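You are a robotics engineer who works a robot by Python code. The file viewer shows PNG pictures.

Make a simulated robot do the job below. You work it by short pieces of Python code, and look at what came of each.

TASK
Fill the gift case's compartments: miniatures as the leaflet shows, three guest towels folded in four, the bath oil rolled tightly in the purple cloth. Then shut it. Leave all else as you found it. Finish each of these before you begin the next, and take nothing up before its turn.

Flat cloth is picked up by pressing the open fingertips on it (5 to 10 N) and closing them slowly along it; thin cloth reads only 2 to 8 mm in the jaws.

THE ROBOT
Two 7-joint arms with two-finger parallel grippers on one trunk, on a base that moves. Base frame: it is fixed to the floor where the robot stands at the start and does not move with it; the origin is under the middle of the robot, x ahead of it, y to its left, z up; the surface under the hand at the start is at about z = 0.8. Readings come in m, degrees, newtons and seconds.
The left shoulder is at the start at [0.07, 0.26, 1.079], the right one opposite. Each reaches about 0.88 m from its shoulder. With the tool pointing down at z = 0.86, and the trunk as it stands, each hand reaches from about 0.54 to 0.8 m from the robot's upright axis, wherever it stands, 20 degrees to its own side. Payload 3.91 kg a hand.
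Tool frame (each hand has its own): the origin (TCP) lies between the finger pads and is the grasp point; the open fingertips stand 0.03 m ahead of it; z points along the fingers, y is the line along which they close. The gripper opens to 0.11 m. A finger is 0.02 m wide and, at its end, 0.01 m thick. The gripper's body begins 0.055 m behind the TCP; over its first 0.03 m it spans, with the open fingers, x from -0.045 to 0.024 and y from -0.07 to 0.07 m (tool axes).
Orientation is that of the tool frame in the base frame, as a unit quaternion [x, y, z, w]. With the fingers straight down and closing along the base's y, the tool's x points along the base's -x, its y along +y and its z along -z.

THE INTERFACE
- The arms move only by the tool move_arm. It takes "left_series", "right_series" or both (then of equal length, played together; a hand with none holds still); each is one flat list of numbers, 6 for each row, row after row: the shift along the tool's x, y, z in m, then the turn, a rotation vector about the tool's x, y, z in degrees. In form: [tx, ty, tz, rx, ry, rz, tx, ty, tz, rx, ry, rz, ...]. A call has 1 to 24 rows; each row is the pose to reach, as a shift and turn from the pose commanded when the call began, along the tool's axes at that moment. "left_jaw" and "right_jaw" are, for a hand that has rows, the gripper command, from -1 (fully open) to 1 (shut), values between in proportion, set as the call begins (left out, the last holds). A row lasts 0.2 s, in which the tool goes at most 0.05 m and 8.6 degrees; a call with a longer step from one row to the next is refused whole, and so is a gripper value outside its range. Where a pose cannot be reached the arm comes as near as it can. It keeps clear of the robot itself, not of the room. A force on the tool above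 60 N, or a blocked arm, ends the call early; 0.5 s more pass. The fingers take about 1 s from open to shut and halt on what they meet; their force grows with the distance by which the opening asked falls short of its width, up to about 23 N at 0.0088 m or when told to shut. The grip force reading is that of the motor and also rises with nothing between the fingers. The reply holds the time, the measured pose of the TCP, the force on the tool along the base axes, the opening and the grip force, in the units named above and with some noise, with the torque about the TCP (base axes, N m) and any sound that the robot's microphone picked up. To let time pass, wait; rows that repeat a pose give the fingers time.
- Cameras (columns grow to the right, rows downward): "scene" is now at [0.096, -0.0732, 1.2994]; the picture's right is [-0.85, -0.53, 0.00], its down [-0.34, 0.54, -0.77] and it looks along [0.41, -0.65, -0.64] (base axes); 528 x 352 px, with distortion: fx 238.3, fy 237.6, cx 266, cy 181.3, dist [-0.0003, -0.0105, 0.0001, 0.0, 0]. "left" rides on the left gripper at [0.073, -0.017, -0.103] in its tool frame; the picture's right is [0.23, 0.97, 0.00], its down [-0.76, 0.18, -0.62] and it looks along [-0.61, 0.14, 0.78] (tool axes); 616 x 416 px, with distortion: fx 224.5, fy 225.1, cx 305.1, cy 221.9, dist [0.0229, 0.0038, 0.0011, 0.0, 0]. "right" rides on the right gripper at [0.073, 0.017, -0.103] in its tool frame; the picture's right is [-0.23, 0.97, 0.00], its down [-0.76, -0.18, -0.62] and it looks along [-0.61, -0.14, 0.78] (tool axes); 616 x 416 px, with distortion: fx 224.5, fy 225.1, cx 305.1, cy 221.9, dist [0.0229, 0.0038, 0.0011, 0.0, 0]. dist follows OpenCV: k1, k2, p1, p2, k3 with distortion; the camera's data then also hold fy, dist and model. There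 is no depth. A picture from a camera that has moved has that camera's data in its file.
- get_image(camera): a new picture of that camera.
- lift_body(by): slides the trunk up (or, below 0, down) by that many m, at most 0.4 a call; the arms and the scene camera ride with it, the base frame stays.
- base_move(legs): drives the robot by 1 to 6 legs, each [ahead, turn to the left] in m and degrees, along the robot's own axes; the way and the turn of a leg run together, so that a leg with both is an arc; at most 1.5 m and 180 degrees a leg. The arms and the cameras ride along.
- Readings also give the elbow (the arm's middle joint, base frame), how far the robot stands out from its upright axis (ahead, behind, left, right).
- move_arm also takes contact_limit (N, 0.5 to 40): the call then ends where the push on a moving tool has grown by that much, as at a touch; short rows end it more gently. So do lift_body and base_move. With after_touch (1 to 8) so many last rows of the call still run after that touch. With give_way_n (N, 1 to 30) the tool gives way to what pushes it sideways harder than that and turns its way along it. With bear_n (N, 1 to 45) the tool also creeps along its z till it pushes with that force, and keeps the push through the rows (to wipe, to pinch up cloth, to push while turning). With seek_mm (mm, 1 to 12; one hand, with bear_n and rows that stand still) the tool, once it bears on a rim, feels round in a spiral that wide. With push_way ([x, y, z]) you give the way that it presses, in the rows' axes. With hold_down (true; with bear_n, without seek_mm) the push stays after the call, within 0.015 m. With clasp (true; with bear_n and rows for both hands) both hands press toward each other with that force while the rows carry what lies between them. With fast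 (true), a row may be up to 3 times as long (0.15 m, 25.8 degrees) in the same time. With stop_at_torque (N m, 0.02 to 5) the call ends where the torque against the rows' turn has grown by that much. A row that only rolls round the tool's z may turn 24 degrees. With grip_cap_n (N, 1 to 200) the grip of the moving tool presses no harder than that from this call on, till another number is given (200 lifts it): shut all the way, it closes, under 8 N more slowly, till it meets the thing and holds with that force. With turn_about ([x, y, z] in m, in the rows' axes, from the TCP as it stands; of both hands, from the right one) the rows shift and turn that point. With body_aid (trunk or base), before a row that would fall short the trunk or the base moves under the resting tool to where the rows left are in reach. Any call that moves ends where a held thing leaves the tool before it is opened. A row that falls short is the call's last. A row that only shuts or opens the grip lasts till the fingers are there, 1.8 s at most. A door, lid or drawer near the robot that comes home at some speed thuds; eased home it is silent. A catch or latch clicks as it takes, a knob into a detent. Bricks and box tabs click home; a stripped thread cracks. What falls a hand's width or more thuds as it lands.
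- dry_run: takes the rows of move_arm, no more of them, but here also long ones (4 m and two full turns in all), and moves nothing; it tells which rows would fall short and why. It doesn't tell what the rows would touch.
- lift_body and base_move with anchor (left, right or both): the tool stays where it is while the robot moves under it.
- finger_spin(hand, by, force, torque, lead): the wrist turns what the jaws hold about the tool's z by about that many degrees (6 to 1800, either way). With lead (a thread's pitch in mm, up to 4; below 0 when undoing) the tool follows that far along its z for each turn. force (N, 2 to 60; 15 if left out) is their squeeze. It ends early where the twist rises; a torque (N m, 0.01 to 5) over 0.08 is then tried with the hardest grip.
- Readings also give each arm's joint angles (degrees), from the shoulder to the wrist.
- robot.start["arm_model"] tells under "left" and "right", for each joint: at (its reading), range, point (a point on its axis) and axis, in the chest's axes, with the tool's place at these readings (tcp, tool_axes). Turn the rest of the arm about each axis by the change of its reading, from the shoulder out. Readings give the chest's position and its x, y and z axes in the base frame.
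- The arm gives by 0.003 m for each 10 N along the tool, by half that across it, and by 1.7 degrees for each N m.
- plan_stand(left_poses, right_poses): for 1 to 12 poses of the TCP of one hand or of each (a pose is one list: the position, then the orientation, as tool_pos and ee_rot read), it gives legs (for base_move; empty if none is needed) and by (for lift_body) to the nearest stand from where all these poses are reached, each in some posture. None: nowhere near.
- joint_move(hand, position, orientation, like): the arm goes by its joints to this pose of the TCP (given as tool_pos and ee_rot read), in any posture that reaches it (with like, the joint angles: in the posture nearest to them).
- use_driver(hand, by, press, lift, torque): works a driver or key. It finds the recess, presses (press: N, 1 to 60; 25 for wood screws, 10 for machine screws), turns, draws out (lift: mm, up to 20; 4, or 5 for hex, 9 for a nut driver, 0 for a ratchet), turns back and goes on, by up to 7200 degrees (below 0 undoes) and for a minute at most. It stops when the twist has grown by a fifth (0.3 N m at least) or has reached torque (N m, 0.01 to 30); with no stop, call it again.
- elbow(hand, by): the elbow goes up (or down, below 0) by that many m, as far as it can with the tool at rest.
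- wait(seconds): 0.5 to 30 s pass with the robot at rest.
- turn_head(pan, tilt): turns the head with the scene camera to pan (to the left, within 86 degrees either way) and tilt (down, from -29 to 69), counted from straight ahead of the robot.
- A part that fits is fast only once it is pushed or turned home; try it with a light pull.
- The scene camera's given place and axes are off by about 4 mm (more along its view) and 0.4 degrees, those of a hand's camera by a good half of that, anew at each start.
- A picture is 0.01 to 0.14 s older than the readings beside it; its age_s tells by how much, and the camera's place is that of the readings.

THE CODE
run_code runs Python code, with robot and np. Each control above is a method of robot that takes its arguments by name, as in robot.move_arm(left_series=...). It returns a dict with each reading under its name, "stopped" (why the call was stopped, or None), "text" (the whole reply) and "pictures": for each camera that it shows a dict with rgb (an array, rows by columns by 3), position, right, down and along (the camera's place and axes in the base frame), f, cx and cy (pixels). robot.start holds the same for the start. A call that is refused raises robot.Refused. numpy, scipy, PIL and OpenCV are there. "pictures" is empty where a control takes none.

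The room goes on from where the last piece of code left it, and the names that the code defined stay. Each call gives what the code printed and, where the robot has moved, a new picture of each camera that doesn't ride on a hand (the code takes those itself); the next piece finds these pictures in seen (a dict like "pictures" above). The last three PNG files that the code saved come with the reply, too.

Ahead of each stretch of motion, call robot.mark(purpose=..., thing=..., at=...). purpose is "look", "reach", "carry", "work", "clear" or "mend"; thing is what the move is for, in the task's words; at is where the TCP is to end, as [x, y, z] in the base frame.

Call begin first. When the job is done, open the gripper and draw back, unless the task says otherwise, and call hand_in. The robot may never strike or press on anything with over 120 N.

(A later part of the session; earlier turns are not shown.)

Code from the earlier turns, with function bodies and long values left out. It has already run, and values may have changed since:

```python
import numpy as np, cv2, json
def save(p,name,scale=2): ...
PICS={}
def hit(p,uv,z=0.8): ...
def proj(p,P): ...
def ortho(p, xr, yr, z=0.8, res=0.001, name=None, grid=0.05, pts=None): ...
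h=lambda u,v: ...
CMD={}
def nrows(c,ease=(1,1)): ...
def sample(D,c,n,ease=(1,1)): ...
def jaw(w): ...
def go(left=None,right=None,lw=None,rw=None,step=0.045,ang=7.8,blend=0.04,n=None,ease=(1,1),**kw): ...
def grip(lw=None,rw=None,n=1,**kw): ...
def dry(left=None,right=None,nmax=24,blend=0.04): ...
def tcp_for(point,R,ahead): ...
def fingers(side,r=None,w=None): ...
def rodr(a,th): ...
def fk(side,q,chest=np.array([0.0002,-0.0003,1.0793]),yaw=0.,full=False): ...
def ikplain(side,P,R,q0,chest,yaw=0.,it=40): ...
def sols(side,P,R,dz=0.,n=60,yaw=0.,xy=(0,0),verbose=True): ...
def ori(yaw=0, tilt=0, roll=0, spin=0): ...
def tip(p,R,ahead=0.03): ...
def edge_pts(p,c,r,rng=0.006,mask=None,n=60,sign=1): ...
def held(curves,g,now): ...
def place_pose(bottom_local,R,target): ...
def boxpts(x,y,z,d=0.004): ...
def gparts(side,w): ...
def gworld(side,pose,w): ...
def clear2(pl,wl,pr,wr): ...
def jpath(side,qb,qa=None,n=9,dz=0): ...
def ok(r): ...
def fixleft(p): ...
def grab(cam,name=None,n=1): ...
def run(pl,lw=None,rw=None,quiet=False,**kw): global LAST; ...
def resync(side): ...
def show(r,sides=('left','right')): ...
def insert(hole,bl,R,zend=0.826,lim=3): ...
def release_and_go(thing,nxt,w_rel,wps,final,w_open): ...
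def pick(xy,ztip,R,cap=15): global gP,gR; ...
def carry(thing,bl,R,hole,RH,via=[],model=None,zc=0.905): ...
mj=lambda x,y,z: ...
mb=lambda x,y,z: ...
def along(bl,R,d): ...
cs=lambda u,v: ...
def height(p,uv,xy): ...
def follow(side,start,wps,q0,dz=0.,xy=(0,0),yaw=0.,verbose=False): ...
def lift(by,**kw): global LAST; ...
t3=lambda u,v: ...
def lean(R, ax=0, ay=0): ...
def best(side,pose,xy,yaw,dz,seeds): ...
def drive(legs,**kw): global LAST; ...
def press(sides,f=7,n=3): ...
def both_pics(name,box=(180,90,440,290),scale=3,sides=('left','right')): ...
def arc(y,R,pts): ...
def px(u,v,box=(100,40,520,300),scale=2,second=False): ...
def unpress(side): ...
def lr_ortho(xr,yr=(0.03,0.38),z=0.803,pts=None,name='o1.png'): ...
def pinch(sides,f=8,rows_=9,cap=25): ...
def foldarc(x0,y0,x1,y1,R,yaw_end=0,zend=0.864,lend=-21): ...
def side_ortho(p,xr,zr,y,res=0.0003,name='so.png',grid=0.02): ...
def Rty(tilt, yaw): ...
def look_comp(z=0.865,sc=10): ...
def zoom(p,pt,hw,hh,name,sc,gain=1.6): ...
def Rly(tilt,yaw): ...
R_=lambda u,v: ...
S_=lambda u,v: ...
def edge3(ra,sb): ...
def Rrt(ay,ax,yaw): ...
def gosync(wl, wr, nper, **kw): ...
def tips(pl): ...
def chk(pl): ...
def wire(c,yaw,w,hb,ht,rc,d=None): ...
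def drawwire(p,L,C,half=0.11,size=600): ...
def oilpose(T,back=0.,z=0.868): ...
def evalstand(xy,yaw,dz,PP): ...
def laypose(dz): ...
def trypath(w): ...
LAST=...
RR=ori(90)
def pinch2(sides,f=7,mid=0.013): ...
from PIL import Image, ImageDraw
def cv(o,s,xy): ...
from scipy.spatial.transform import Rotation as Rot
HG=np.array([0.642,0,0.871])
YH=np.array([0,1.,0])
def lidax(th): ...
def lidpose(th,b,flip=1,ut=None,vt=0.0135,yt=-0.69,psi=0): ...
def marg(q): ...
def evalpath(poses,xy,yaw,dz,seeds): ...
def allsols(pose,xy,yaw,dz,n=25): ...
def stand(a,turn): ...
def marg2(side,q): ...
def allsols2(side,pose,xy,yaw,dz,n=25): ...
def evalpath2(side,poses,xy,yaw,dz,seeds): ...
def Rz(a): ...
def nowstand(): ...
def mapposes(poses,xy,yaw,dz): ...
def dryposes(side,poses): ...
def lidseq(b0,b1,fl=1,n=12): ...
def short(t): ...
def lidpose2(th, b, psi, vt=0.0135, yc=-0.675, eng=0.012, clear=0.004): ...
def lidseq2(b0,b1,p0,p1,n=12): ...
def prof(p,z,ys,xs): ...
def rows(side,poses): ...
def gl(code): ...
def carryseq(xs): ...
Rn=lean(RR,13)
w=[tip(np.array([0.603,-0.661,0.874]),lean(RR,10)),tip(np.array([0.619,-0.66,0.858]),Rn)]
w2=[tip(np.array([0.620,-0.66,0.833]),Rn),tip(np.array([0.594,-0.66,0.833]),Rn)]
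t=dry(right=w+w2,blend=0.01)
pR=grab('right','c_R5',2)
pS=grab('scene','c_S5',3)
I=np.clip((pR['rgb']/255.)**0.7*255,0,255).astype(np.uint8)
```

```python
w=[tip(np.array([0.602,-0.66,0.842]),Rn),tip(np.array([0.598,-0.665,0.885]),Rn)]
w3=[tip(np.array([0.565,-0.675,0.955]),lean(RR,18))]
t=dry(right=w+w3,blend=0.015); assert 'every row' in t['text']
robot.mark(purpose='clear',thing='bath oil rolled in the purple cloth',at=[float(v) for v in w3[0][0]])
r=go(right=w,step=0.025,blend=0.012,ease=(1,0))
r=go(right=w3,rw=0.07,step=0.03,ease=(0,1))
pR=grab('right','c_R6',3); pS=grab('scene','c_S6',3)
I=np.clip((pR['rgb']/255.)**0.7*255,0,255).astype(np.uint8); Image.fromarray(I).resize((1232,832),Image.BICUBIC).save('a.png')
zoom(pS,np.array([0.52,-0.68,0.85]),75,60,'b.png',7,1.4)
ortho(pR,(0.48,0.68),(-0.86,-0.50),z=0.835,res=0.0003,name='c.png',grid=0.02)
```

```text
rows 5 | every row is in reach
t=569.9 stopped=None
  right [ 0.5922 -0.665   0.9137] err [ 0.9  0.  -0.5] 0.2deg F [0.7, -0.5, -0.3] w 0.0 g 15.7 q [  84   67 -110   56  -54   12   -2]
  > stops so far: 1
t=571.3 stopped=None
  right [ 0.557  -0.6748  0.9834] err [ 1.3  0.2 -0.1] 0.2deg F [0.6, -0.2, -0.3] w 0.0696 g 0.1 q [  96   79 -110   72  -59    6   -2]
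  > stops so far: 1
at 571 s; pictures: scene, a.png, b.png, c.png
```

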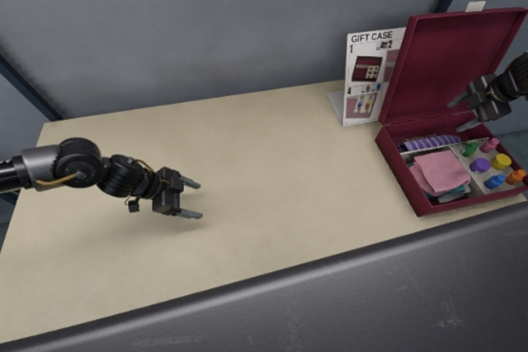

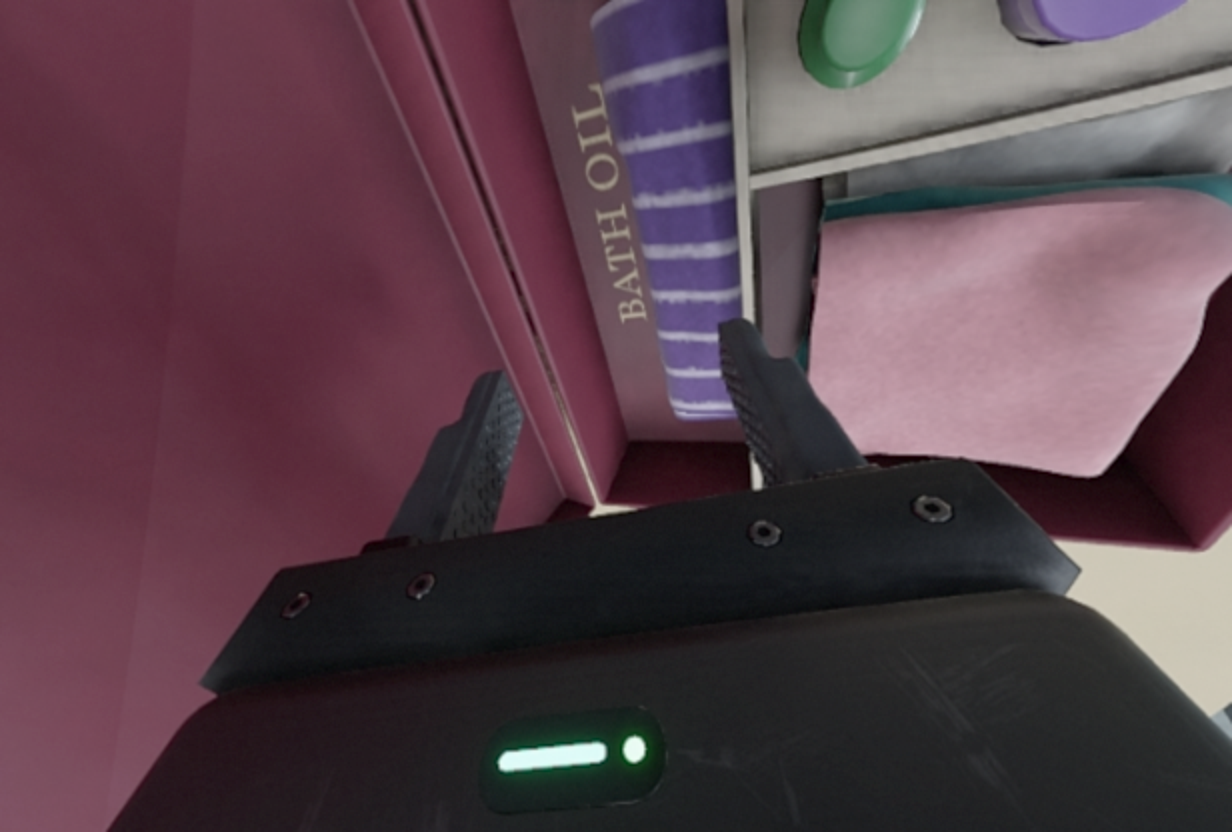

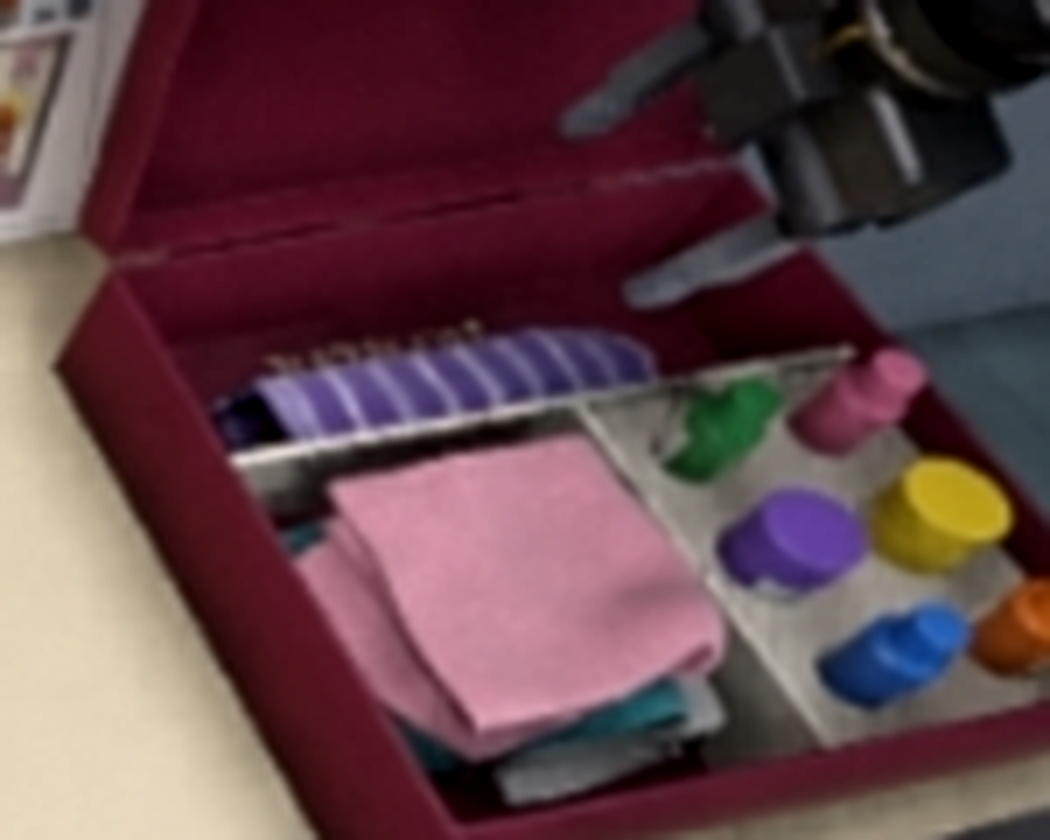

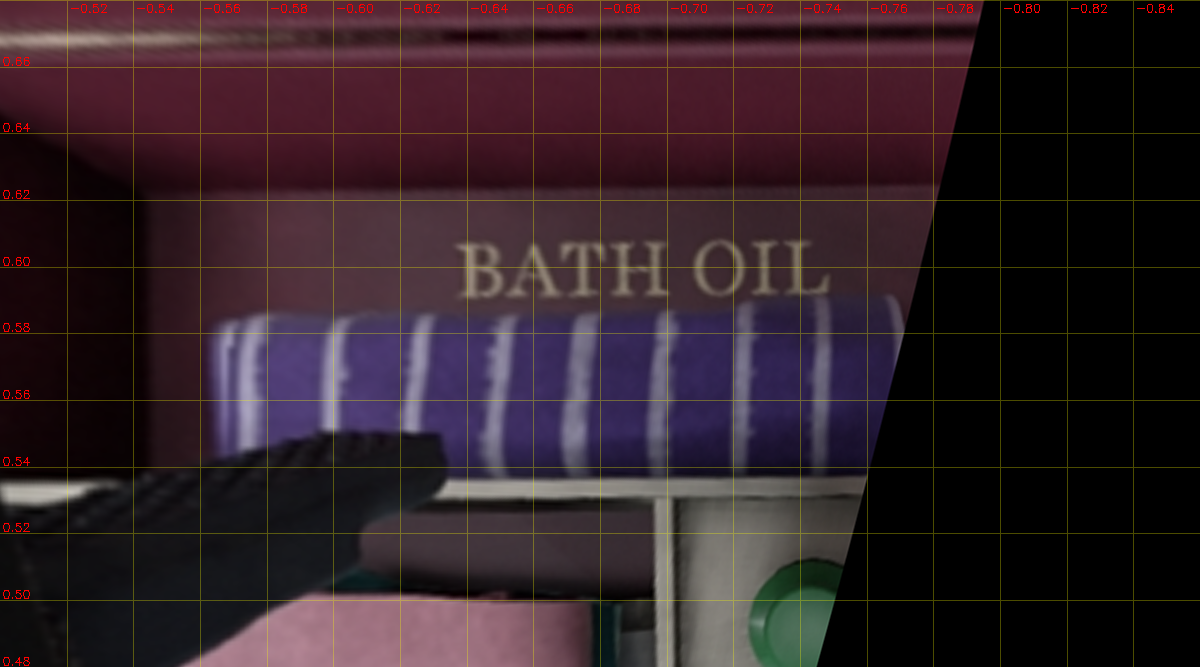

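```python
Tq=np.array([0.76,-0.49,0.88]); L_=[]
for k,p in PICS.items():
    uv=np.array(proj(p,Tq)).ravel(); dd_=np.dot(Tq-np.array(p['position']),p['along']); H_,W_=p['rgb'].shape[:2]
    if dd_>0 and 0<uv[0]<W_ and 0<uv[1]<(250 if W_==616 else H_): L_.append((round(float(np.linalg.norm(Tq-np.array(p['position']))),2),k,np.round(uv)))
L_.sort(key=lambda t:t[0]); print(L_[:10])
ims=[]
for _,k,uv in L_[:6]:
    p=PICS[k]; u_,v_=uv.astype(int); 
    im=Image.fromarray(p['rgb']).crop((u_-110,v_-110,u_+110,v_+110)).resize((520,520),Image.BICUBIC); ImageDraw.Draw(im).text((3,3),k,fill=(255,255,0)); ims.append(im)
M_=Image.new('RGB',(520*3,1040))
for i,im in enumerate(ims): M_.paste(im,((i%3)*520,(i//3)*520))
M_.save('a.png')
```

```text
[(0.49, 'r16', array([582., 139.])), (0.88, 's3', array([223., 125.])), (0.88, 's4', array([222., 125.])), (0.88, 's5', array([222., 125.])), (0.89, 's0', array([166., 143.])), (0.9, 's1', array([422., 147.])), (0.97, 'c_S', array([363., 100.])), (0.97, 'c_S2', array([363., 100.])), (0.97, 'c_S3', array([363., 100.])), (0.97, 'c_S5', array([363., 100.]))]
at 571 s; pictures: a.png
```

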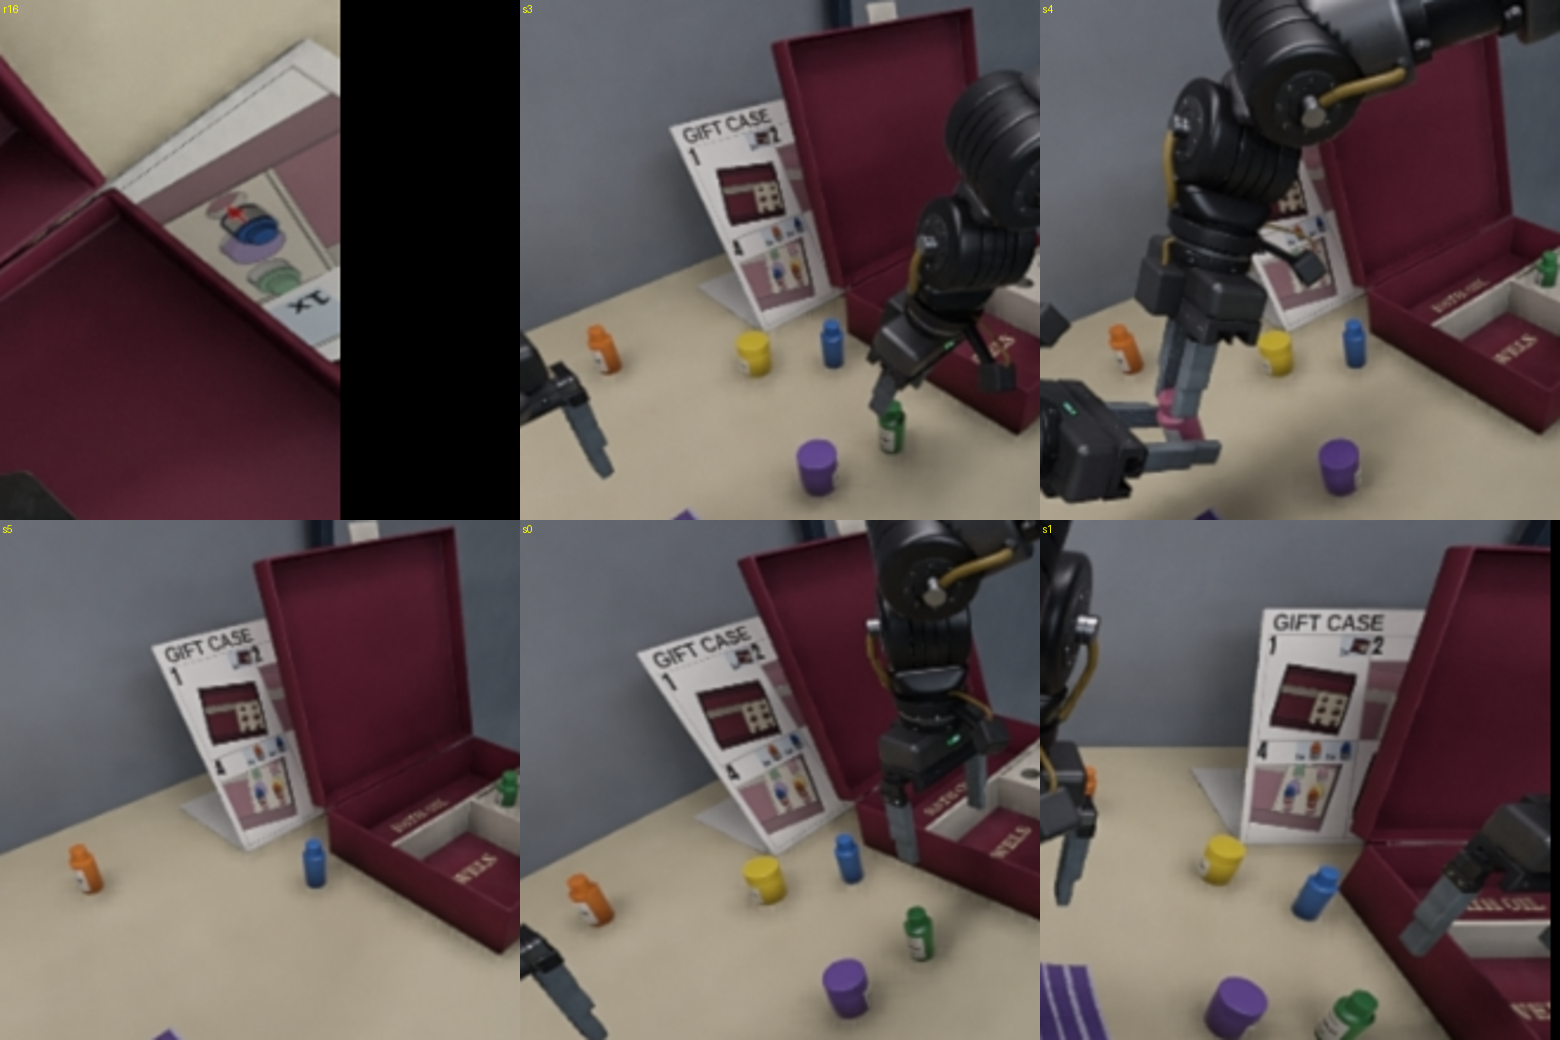

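```python
def vline(p,uvs):
    c=np.array(p['position']); ds=[]
    for uv in uvs:
        q=hit(p,uv,c[2]-0.3); d_=(np.array(q)-c)[:2]; ds.append(d_/np.linalg.norm(d_))
    return c[:2],np.mean(ds,0),np.degrees([np.arctan2(d_[1],d_[0]) for d_ in ds])
A={n:vline(PICS['rl_R'],[cv((400,0),4,a) for a in pp_]) for n,pp_ in dict(LF=[(363,358),(864,742)],sL=[(400,280),(864,585)],sR=[(490,85),(864,220)]).items()}
B={n:vline(PICS['pk0'],[cv((0,80),4,a) for a in pp_]) for n,pp_ in dict(LR=[(0,445),(355,272)],LF=[(0,560),(425,315)],sL=[(0,650),(455,385)],sR=[(0,900),(490,500)],RF=[(0,1020),(508,545)]).items()}
for n in A:
    (c1,d1,a1),(c2,d2,a2)=A[n],B[n]
    t=np.linalg.solve(np.c_[d1,-d2],c2-c1); P_=c1+t[0]*d1
    print(n,np.round(a1,1),np.round(a2,1),'world',np.round(P_,3),'local',np.round(Rz(-3.4)[:2,:2]@(P_-np.array([-0.069,-0.008])),3))
print(B['LR'],B['RF'])
```

```text
LF [139.8 139.9] [-141.6 -141.9] world [-0.132  0.088] local [-0.058  0.1  ]
sL [143.3 143.4] [-139.  -137.9] world [-0.127  0.038] local [-0.056  0.049]
sR [151.4 151.8] [-132.2 -131.9] world [-0.11  -0.066] local [-0.045 -0.055]
(array([0.4219, 0.5247]), array([-0.8222, -0.5692]), array([-145.1404, -145.4707])) (array([0.4219, 0.5247]), array([-0.6341, -0.7732]), array([-129.3202, -129.3877]))
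at 571 s; pictures: none, as the robot has not moved
```

```python
def readypose(b,psi):
    P,R=lidpose2(105.8,b,psi)
    R2=Rot.from_euler('z',8,degrees=True).as_matrix()@R
    return (np.array([0.60,-0.36,1.21]),R2)
for xy,yaw in [((0.043,-0.001),-75),((0.043,-0.001),-82),((0.053,-0.04),-72),((0.053,-0.04),-78),((0.056,-0.06),-75)]:
    line=''
    for b0,b1,p0,p1 in [(25,25,0,0),(25,25,0,-15),(25,25,12,-15),(30,25,0,-20)]:
        seq=lidseq2(b0,b1,p0,p1,19)
        line+=' | %d %d %d: %s'%(b0,p0,p1,short(dryposes('left',mapposes([readypose(b0,p0)]+seq,xy,yaw,0.205))))
    seq=lidseq2(25,25,0,-15,19)[1:]
    o=evalpath2('left',seq,xy,yaw,0.205,allsols2('left',seq[0],xy,yaw,0.205,12))
    print(xy,yaw,line,[ (round(oo[0]),np.round(oo[1][0]).astype(int).tolist()) for oo in o[:2]])
```

```text
(0.043, -0.001) -75  | 25 0 0: 18 | 25 0 -15: 17,18,19,20,21 | 25 12 -15: OK | 30 0 -20: 17,18,19,20,21 [(18, [91, 43, -87, 34, -32, 27, -89])]
(0.043, -0.001) -82  | 25 0 0: 1,19,20,21 | 25 0 -15: 1,19 | 25 12 -15: 1 | 30 0 -20: 19,20,21 [(19, [89, 58, -81, 48, -34, 21, -90]), (19, [85, 57, -70, 45, -40, 18, -96])]
(0.053, -0.04) -72  | 25 0 0: 17,18,19,20,21 | 25 0 -15: OK | 25 12 -15: 1 | 30 0 -20: OK [(17, [89, 48, -81, 49, -33, 19, -88]), (17, [83, 45, -61, 45, -45, 13, -102])]
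(0.053, -0.04) -78  | 25 0 0: 1,18,19,20,21 | 25 0 -15: 1 | 25 12 -15: 1,2 | 30 0 -20: 1 [(20, [87, 60, -78, 58, -34, 16, -87]), (20, [78, 57, -56, 55, -46, 10, -99])]
(0.056, -0.06) -75  | 25 0 0: 1,18 | 25 0 -15: 1 | 25 12 -15: 1,2 | 30 0 -20: 1 [(21, [79, 56, -61, 59, -43, 10, -95]), (21, [86, 58, -78, 61, -34, 15, -86])]
at 571 s; pictures: scene
```

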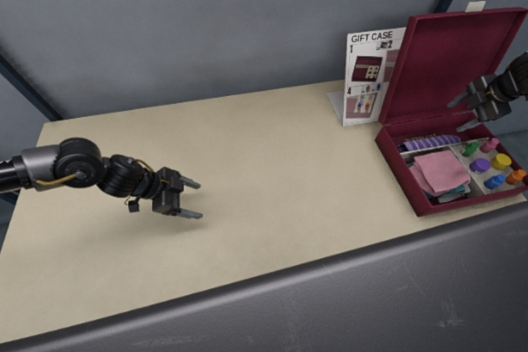

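```python
for xy,yaw,dz,(b0,b1,p0,p1) in [((0.043,-0.001),-75,0.205,(25,25,0,-15)),((0.043,-0.001),-82,0.205,(25,25,0,-15)),((0.053,-0.04),-72,0.205,(25,25,0,0)),((0.053,-0.04),-78,0.205,(25,25,0,0))]:
    print(dryposes('left',mapposes([readypose(b0,p0)]+lidseq2(b0,b1,p0,p1,19),xy,yaw,dz)))
seq=lidseq2(25,25,0,-15,19)[1:]
o=evalpath2('left',seq,(0.053,-0.04),-75,0.205,[np.array([87,55,-80,55,-34,17,-87.])])
print(np.round(np.array(o[0][1])[::2]).astype(int))
for q in o[0][1][::3]:
    out=fk('left',q,np.array([0.053,-0.04,1.284]),-75,True); print(np.round(out[2][3],2),np.round(out[2][5],2))
```

```text
left hand would fall short: row 17, 18, 19, 20, 21 (row 17: the arm would meet the robot's body; short by 0.012 m and 127.0 degrees; another posture of the arm reaches the last pose; with body_aid the robot looks for a place from which the rows are in reach)
left hand would fall short: row 1, 19 (row 1: joint 3, 4 at its end (1 is at the shoulder); short by 0.182 m and 41.0 degrees; another posture of the arm reaches the last pose; with body_aid the robot looks for a place from which the rows are in reach)
left hand would fall short: row 17, 18, 19, 20, 21 (row 17: the arm would meet the robot's body; short by 0.016 m and 167.0 degrees; another posture of the arm reaches the last pose; with body_aid the robot looks for a place from which the rows are in reach)
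left hand would fall short: row 1, 18, 19, 20, 21 (row 1: joint 3, 4 at its end (1 is at the shoulder); short by 0.206 m and 50.0 degrees; another posture of the arm reaches the last pose; with body_aid the robot looks for a place from which the rows are in reach)
[[  87   54  -77   54  -35   16  -89]
 [  85   56  -72   74  -37   -2  -92]
 [  84   55  -72   88  -38  -18  -95]
 [  83   51  -73   98  -40  -33  -98]
 [  83   45  -77  104  -42  -47 -101]
 [  82   38  -85  106  -41  -60 -105]
 [  84   29  -97  104  -38  -70 -107]
 [  84   19 -110   98  -38  -77 -106]
 [  80    9 -119   87  -38  -81 -107]
 [  74    1 -128   74  -29  -82 -116]]
[ 0.66 -0.21  1.28] [ 0.77 -0.49  1.27]
[ 0.67 -0.19  1.27] [ 0.65 -0.49  1.29]
[ 0.66 -0.22  1.26] [ 0.53 -0.49  1.27]
[ 0.62 -0.27  1.25] [ 0.42 -0.49  1.22]
[ 0.56 -0.33  1.24] [ 0.33 -0.49  1.15]
[ 0.48 -0.38  1.22] [ 0.26 -0.49  1.05]
[ 0.4  -0.39  1.16] [ 0.23 -0.49  0.93]
at 571 s; pictures: scene
```

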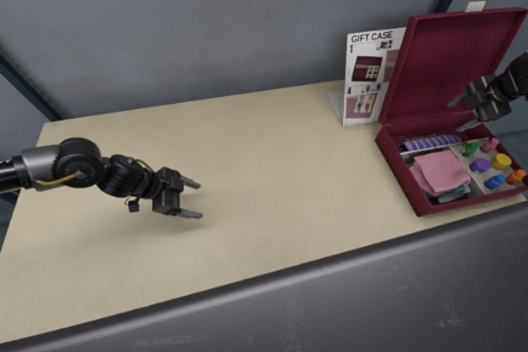

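```python
from scipy.spatial.transform import Slerp
STX,STYAW=(0.043,-0.001),-76.5
Pq,Rq=lidpose2(105.8,25,8)
ready_f=(np.array([0.655,-0.385,1.19]),Rot.from_euler('z',10,degrees=True).as_matrix()@Rq)
ready=mapposes([ready_f],STX,STYAW,0.205)[0]; print(ready)
sl=Slerp([0,1],Rot.from_matrix([CMD['left'][1],ready[1]])); print(np.degrees((Rot.from_matrix(ready[1])*Rot.from_matrix(CMD['left'][1]).inv()).magnitude()))
wl=[(np.array([0.575,0.33,1.03]),sl(0.5).as_matrix()),ready]
wr=[tip(np.array([0.47,-0.57,0.975]),lean(RR,20)),tip(np.array([0.44,-0.44,0.97]),lean(RR,20))]
t=dry(left=wl,right=wr,blend=0.08)
print(follow('left',CMD['left'],wl,LAST['left_joint angles'],0.205,(0.043,-0.001),3.4,True))
seq=lidseq2(25,25,8,-15,19)
print(dryposes('left',wl+mapposes(seq,STX,STYAW,0.205)))
```

```text
(array([0.529 , 0.534 , 1.1902]), array([[ 0.4189,  0.1379,  0.8975],
       [ 0.3028, -0.953 ,  0.0051],
       [ 0.8561,  0.2696, -0.441 ]]))
111.84590305444345
rows 16 | every row is in reach
[0.49 0.14 0.89] [ 71  38 -97 107 -46  -4  56] 0.0
[0.5  0.16 0.9 ] [ 71  40 -93 109 -51  -6  53] 0.0
[0.5  0.18 0.92] [ 73  41 -92 110 -55  -7  51] 0.0
[0.51 0.19 0.93] [ 75  42 -92 111 -57  -9  49] 0.0
[0.52 0.21 0.94] [ 78  43 -94 112 -58 -10  46] 0.0
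[0.53 0.23 0.96] [ 82  45 -95 113 -59 -11  44] 0.0
[0.54 0.25 0.97] [ 85  46 -97 114 -60 -12  41] 0.0
[0.54 0.26 0.98] [ 87  47 -98 115 -60 -13  38] 0.0
[0.55 0.28 0.99] [ 90  48 -99 115 -61 -15  34] 0.0
[0.56 0.3  1.01] [  92   50 -100  116  -61  -16   30] 0.0
[0.57 0.32 1.02] [  94   52 -101  116  -62  -18   26] 0.0
[0.57 0.33 1.03] [  95   54 -101  118  -62  -20   22] 0.0
[0.57 0.35 1.05] [  97   56 -101  119  -63  -22   18] 0.0
[0.57 0.37 1.06] [  98   59 -100  122  -63  -24   13] 0.0
[0.56 0.39 1.07] [  99   63 -100  124  -63  -26    8] 0.0
[0.56 0.41 1.09] [ 99  66 -98 125 -63 -28   2] 0.0
[0.55 0.42 1.1 ] [ 98  70 -95 126 -62 -29  -4] 0.0
[0.55 0.44 1.12] [ 97  74 -91 127 -60 -30 -12] 0.0
[0.55 0.46 1.13] [ 94  78 -87 128 -58 -30 -20] 0.0
[0.54 0.48 1.15] [ 91  82 -83 128 -54 -30 -28] 0.0
[0.54 0.5  1.16] [ 87  86 -79 127 -49 -28 -37] 0.0
[0.53 0.51 1.17] [ 84  90 -76 127 -43 -26 -46] 0.0
[0.53 0.53 1.18] [ 81  93 -74 126 -38 -24 -52] 0.0
[0.53 0.53 1.19] [ 79  94 -73 125 -35 -23 -55] 0.0
(np.float64(0.0), 16, array([ 79,  94, -73, 125, -35, -23, -55]))
every row is in reach
at 571 s; pictures: scene
```

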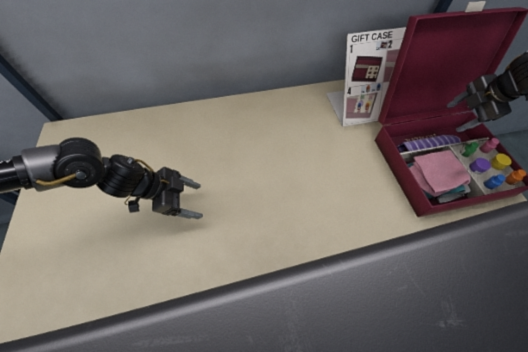

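```python
robot.mark(purpose='reach',thing="gift case's lid",at=[float(v) for v in Pq])
r=go(left=wl,right=wr,lw=0.04,blend=0.08)
print(LAST['left_elbow'],LAST['right_elbow'],LAST['stands out'])
assert r['stopped'] is None
pS=grab('scene','pre_turn',2); save(pS,'a.png',2)
```

```text
t=575.2 stopped=None
  left [0.5303 0.5339 1.1897] err [ 1.3 -0.1 -0.5] 0.3deg F [-0.7, 0.3, 1.4] w 0.0396 g 0.1 q [ 114   94 -105  125  -39  -23  -56]
  right [ 0.4308 -0.44    0.9979] err [ 1.1  0.  -0.3] 0.2deg F [0.7, -0.4, 0.0] w 0.0696 g 0.1 q [  94   86 -103  138  -71  -22   51]
  > stops so far: 1
[0.082, 0.642, 1.278] [0.205, -0.628, 1.281] [0.55, 0.28, 0.71, 0.71]
at 575 s; pictures: scene, a.png
```

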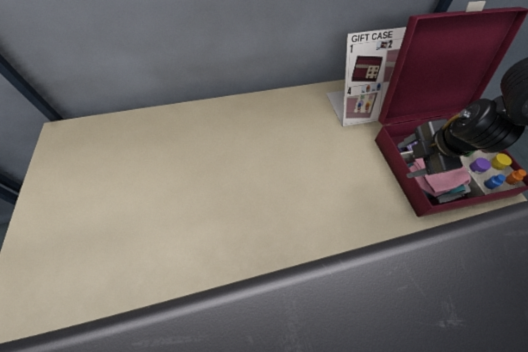

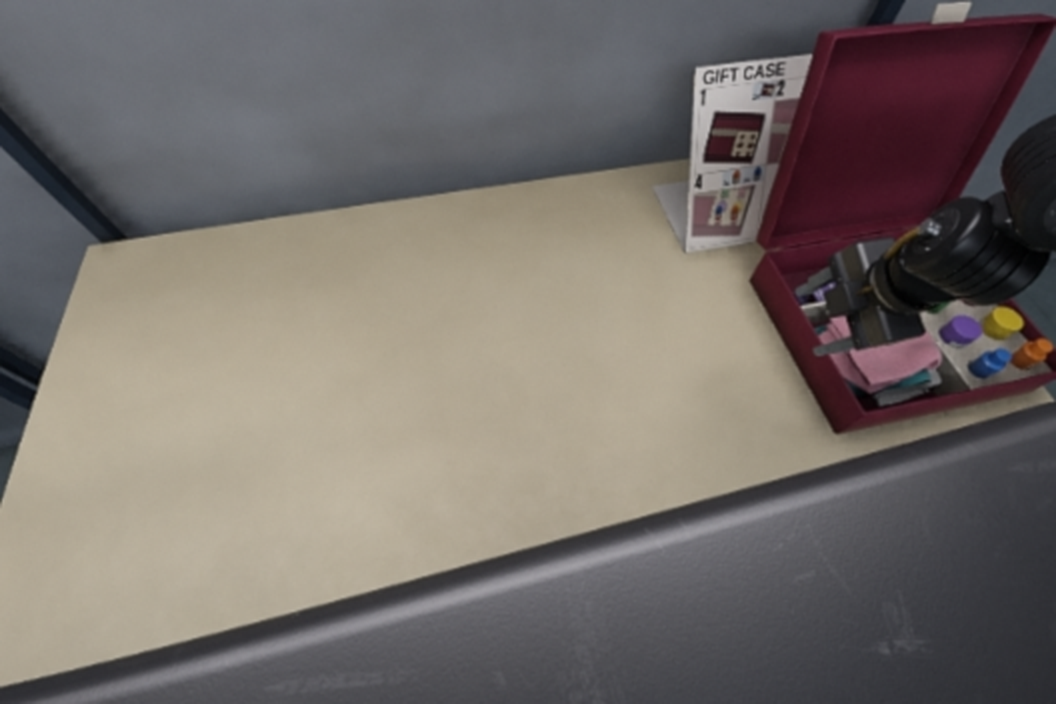

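```python
r=drive([[0,-80]])
print(LAST['text'])
LAST=robot.turn_head(pan=28,tilt=45)
pS=grab('scene','t_S',3); pL=grab('left','t_L',2); save(pS,'a.png',2); save(pL,'b.png',2)
```

```text
t=579.1 stopped=None
  left [ 0.6489 -0.396   1.1898] err [0. 0. 0.] 0.1deg F [0.2, 0.3, 1.2] w 0.0396 g 0.0 q [ 114   94 -105  125  -39  -23  -56]
  right [-0.3279 -0.4535  0.9984] err [0. 0. 0.] 0.1deg F [-0.1, -0.7, 0.0] w 0.0696 g 0.1 q [  94   86 -102  138  -72  -22   51]
  > stops so far: 1
base [0.0459, -0.0032, -77.4] chest [0.0437, -0.001, 1.284] -77.43141737220279
time: 579.1
left_tool_pos: [0.6489, -0.396, 1.1898]
left_ee_rot: [0.723, -0.445, 0.346, 0.399]
left_contact_force: [0.2, 0.3, 1.2]
left_moment: [0.19, 0.07, -0.01]
left_gripper_width: 0.0396
left_grasp_force: 0.0
left_joint angles: [113.8, 94.0, -104.8, 124.9, -38.7, -22.8, -56.0]
left_elbow: [0.684, 0.0629, 1.278]
right_tool_pos: [-0.3279, -0.4535, 0.9984]
right_ee_rot: [-0.078, 0.982, -0.172, 0.012]
right_contact_force: [-0.1, -0.7, 0.0]
right_moment: [0.12, -0.02, 0.01]
right_gripper_width: 0.0696
right_grasp_force: 0.1
right_joint angles: [93.6, 86.4, -102.5, 137.5, -71.5, -22.4, 51.1]
right_elbow: [-0.55, -0.261, 1.281]
trunk travel left (down, up): [-0.794, 0.146]
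robot x, y, heading: [0.0459, -0.0032, -77.4]
stands out: [0.55, 0.28, 0.71, 0.71]
chest position: [0.0437, -0.001, 1.284]
chest axes: [[0.2176, -0.976, 0.0], [0.976, 0.2176, -0.0002], [0.0002, 0.0, 1.0]]
head pan, tilt: [-14.9, 60.0]
stops so far: 1
at 581 s; pictures: scene, a.png, b.png
```

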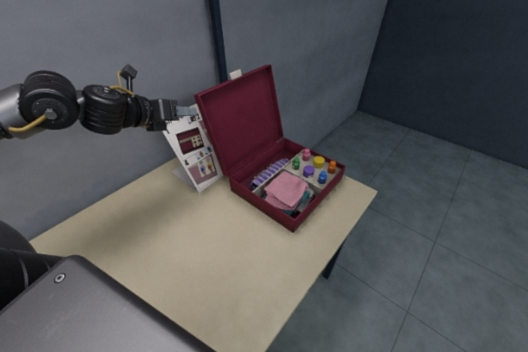

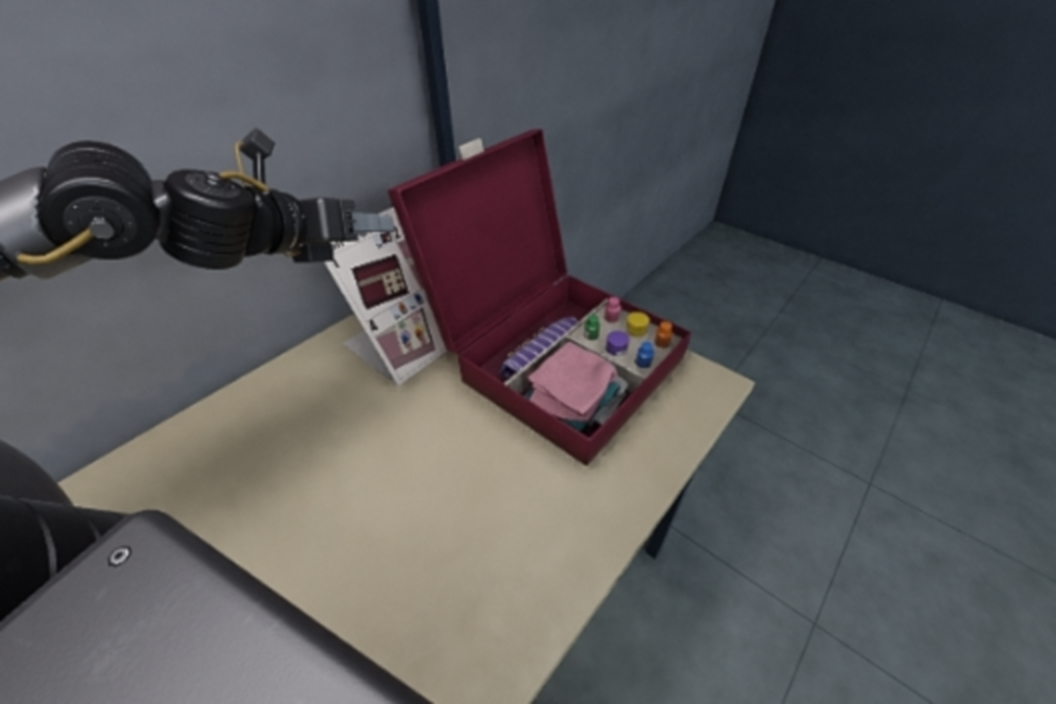

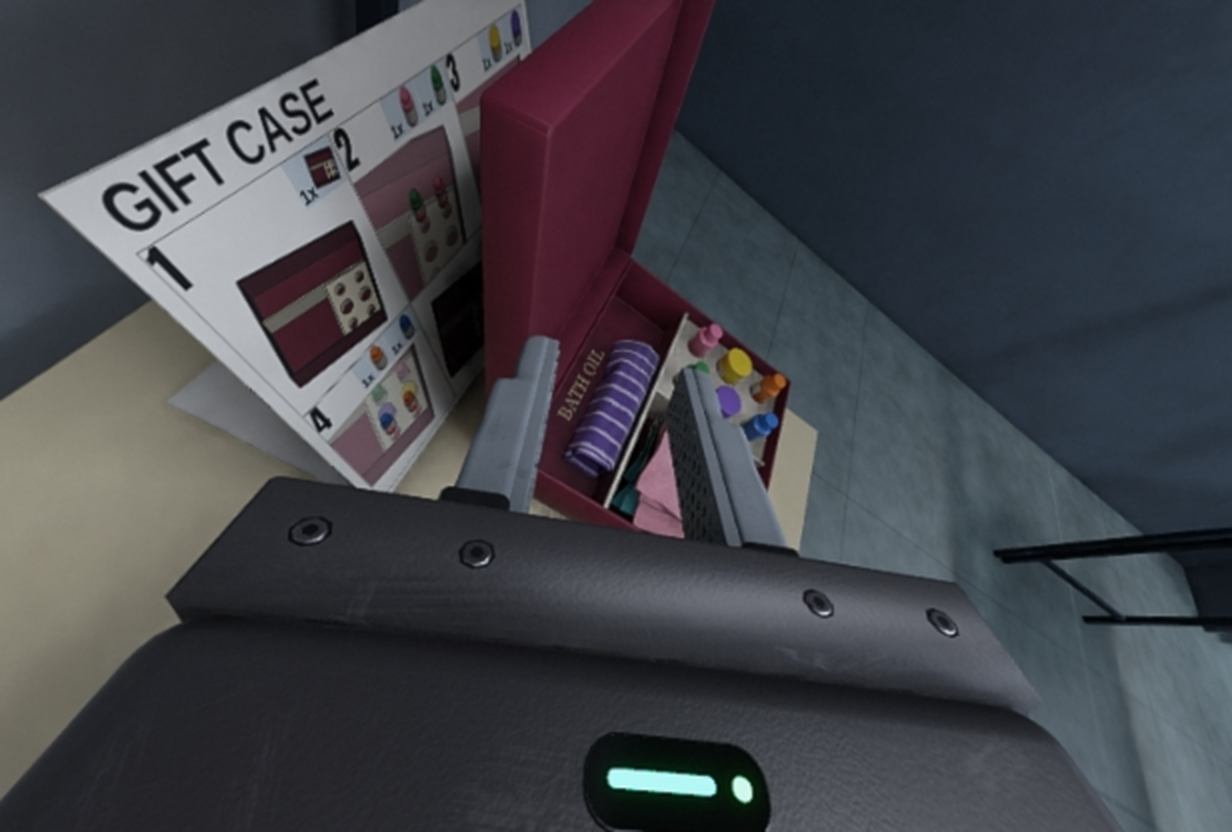

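```python
Pq,Rq=lidpose2(105.8,30,6)
pre=(Pq-0.065*Rq[:,2],Rq)
sl=Slerp([0,1],Rot.from_matrix([CMD['left'][1],Rq]))
wl=[(np.array([0.715,-0.48,1.245]),sl(0.6).as_matrix()),pre]
print(pre[0],Pq)
seq=lidseq2(30,30,6,-18,19)[1:]
print(dryposes('left',wl+seq))
t=dry(left=wl); assert 'every row' in t['text']
robot.mark(purpose='reach',thing="gift case's lid",at=[float(v) for v in Pq])
r=go(left=wl,lw=0.036,step=0.035,blend=0.05)
pL=grab('left','tab_L',3); pS=grab('scene','tab_S',3); save(pL,'a.png',2); zoom(pS,np.array([0.74,-0.65,1.19]),50,40,'b.png',9,1.2)
```

```text
[ 0.7484 -0.6051  1.2245] [ 0.7452 -0.6611  1.1917]
every row is in reach
rows 7 | every row is in reach
t=582.9 stopped=None
  left [ 0.7484 -0.6046  1.2243] err [-0.   0.5 -0.2] 0.2deg F [0.0, 0.9, 1.0] w 0.0356 g 0.1 q [ 106   59 -104   60  -33   17  -73]
  > stops so far: 1
at 583 s; pictures: scene, a.png, b.png
```

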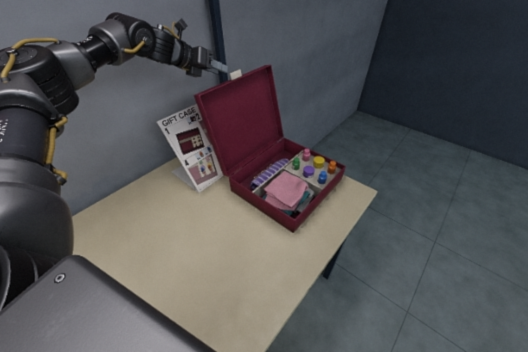

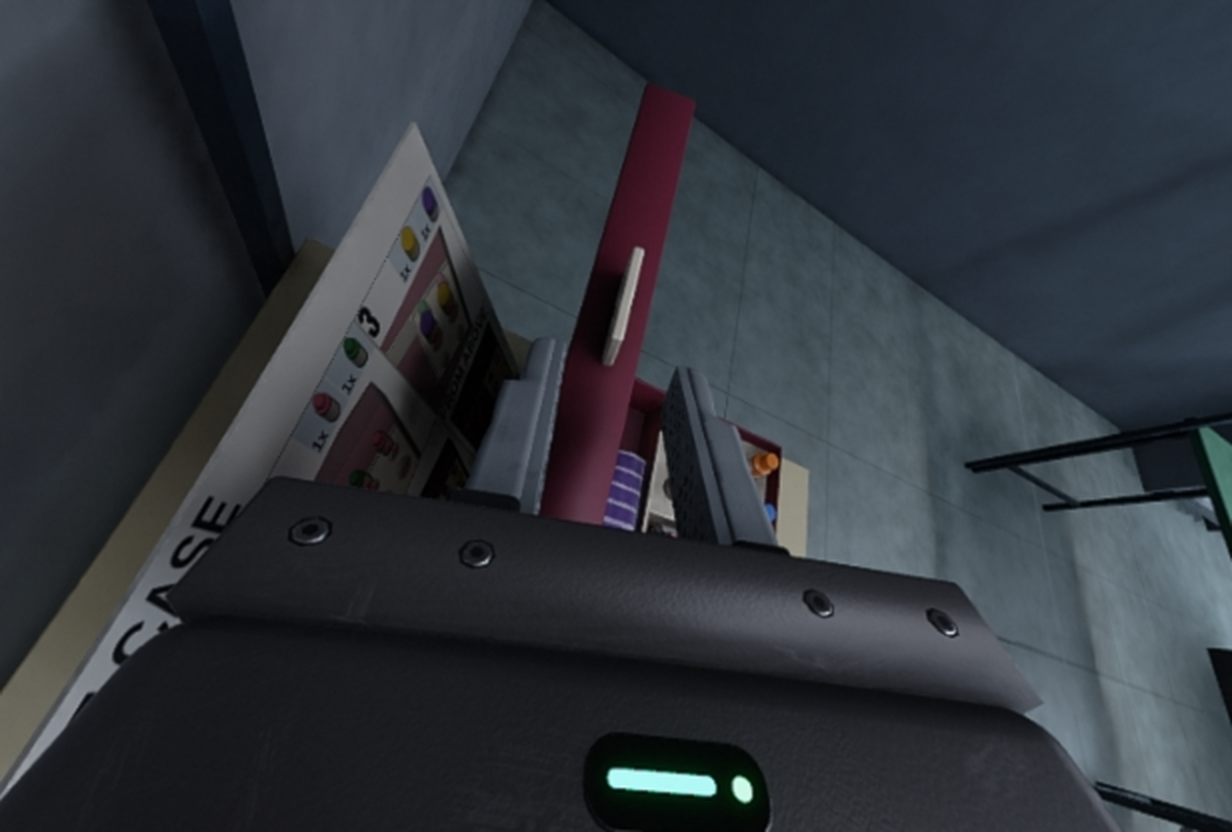

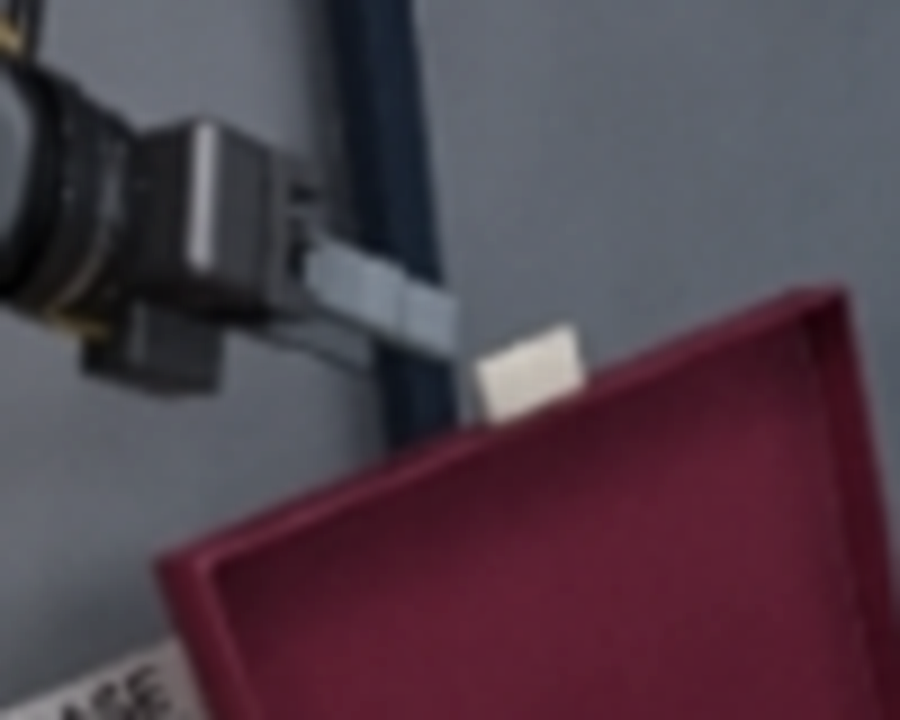

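```python
def lidwire(th,H_=None,L=0.309,T_=0.030,y0=-0.515,y1=-0.863,v0=0.009,v1=0.013,ty0=-0.662,ty1=-0.713,tl=0.025):
    H_=HG if H_ is None else H_
    u,v=lidax(th); f=lambda a,b,y:H_+a*u+b*v+y*YH
    E=[]
    def box(a0,a1,b0,b1,ya,yb):
        C={(i,j,k):f((a0,a1)[i],(b0,b1)[j],(ya,yb)[k]) for i in (0,1) for j in (0,1) for k in (0,1)}
        for p_ in C:
            for ax in range(3):
                if p_[ax]==0:
                    q_=list(p_); q_[ax]=1; E.append((C[p_],C[tuple(q_)]))
    box(0,L,0,T_,y0,y1); box(L,L+tl,v0,v1,ty0,ty1); return E
def over(p,E,box,sc,name,g=0.7):
    I=Image.fromarray(np.clip((p['rgb']/255.)**g*255,0,255).astype(np.uint8)).crop(box).resize(((box[2]-box[0])*sc,(box[3]-box[1])*sc),Image.BICUBIC); d_=ImageDraw.Draw(I)
    for a,b in E:
        L=[np.array(proj(p,a+(b-a)*t)).ravel() for t in np.linspace(0,1,8)]
        d_.line([((u_+0.5-box[0])*sc,(v_+0.5-box[1])*sc) for u_,v_ in L],fill=(0,255,0),width=1)
    I.save(name)
E=lidwire(105.8)
over(PICS['tab_L'],E,(260,30,370,230),6,'a.png'); over(PICS['t_L'],E,(225,0,410,230),5,'b.png'); over(PICS['tab_S'],E,(185,55,300,195),8,'c.png')
```

```text
at 583 s; pictures: a.png, b.png, c.png
```

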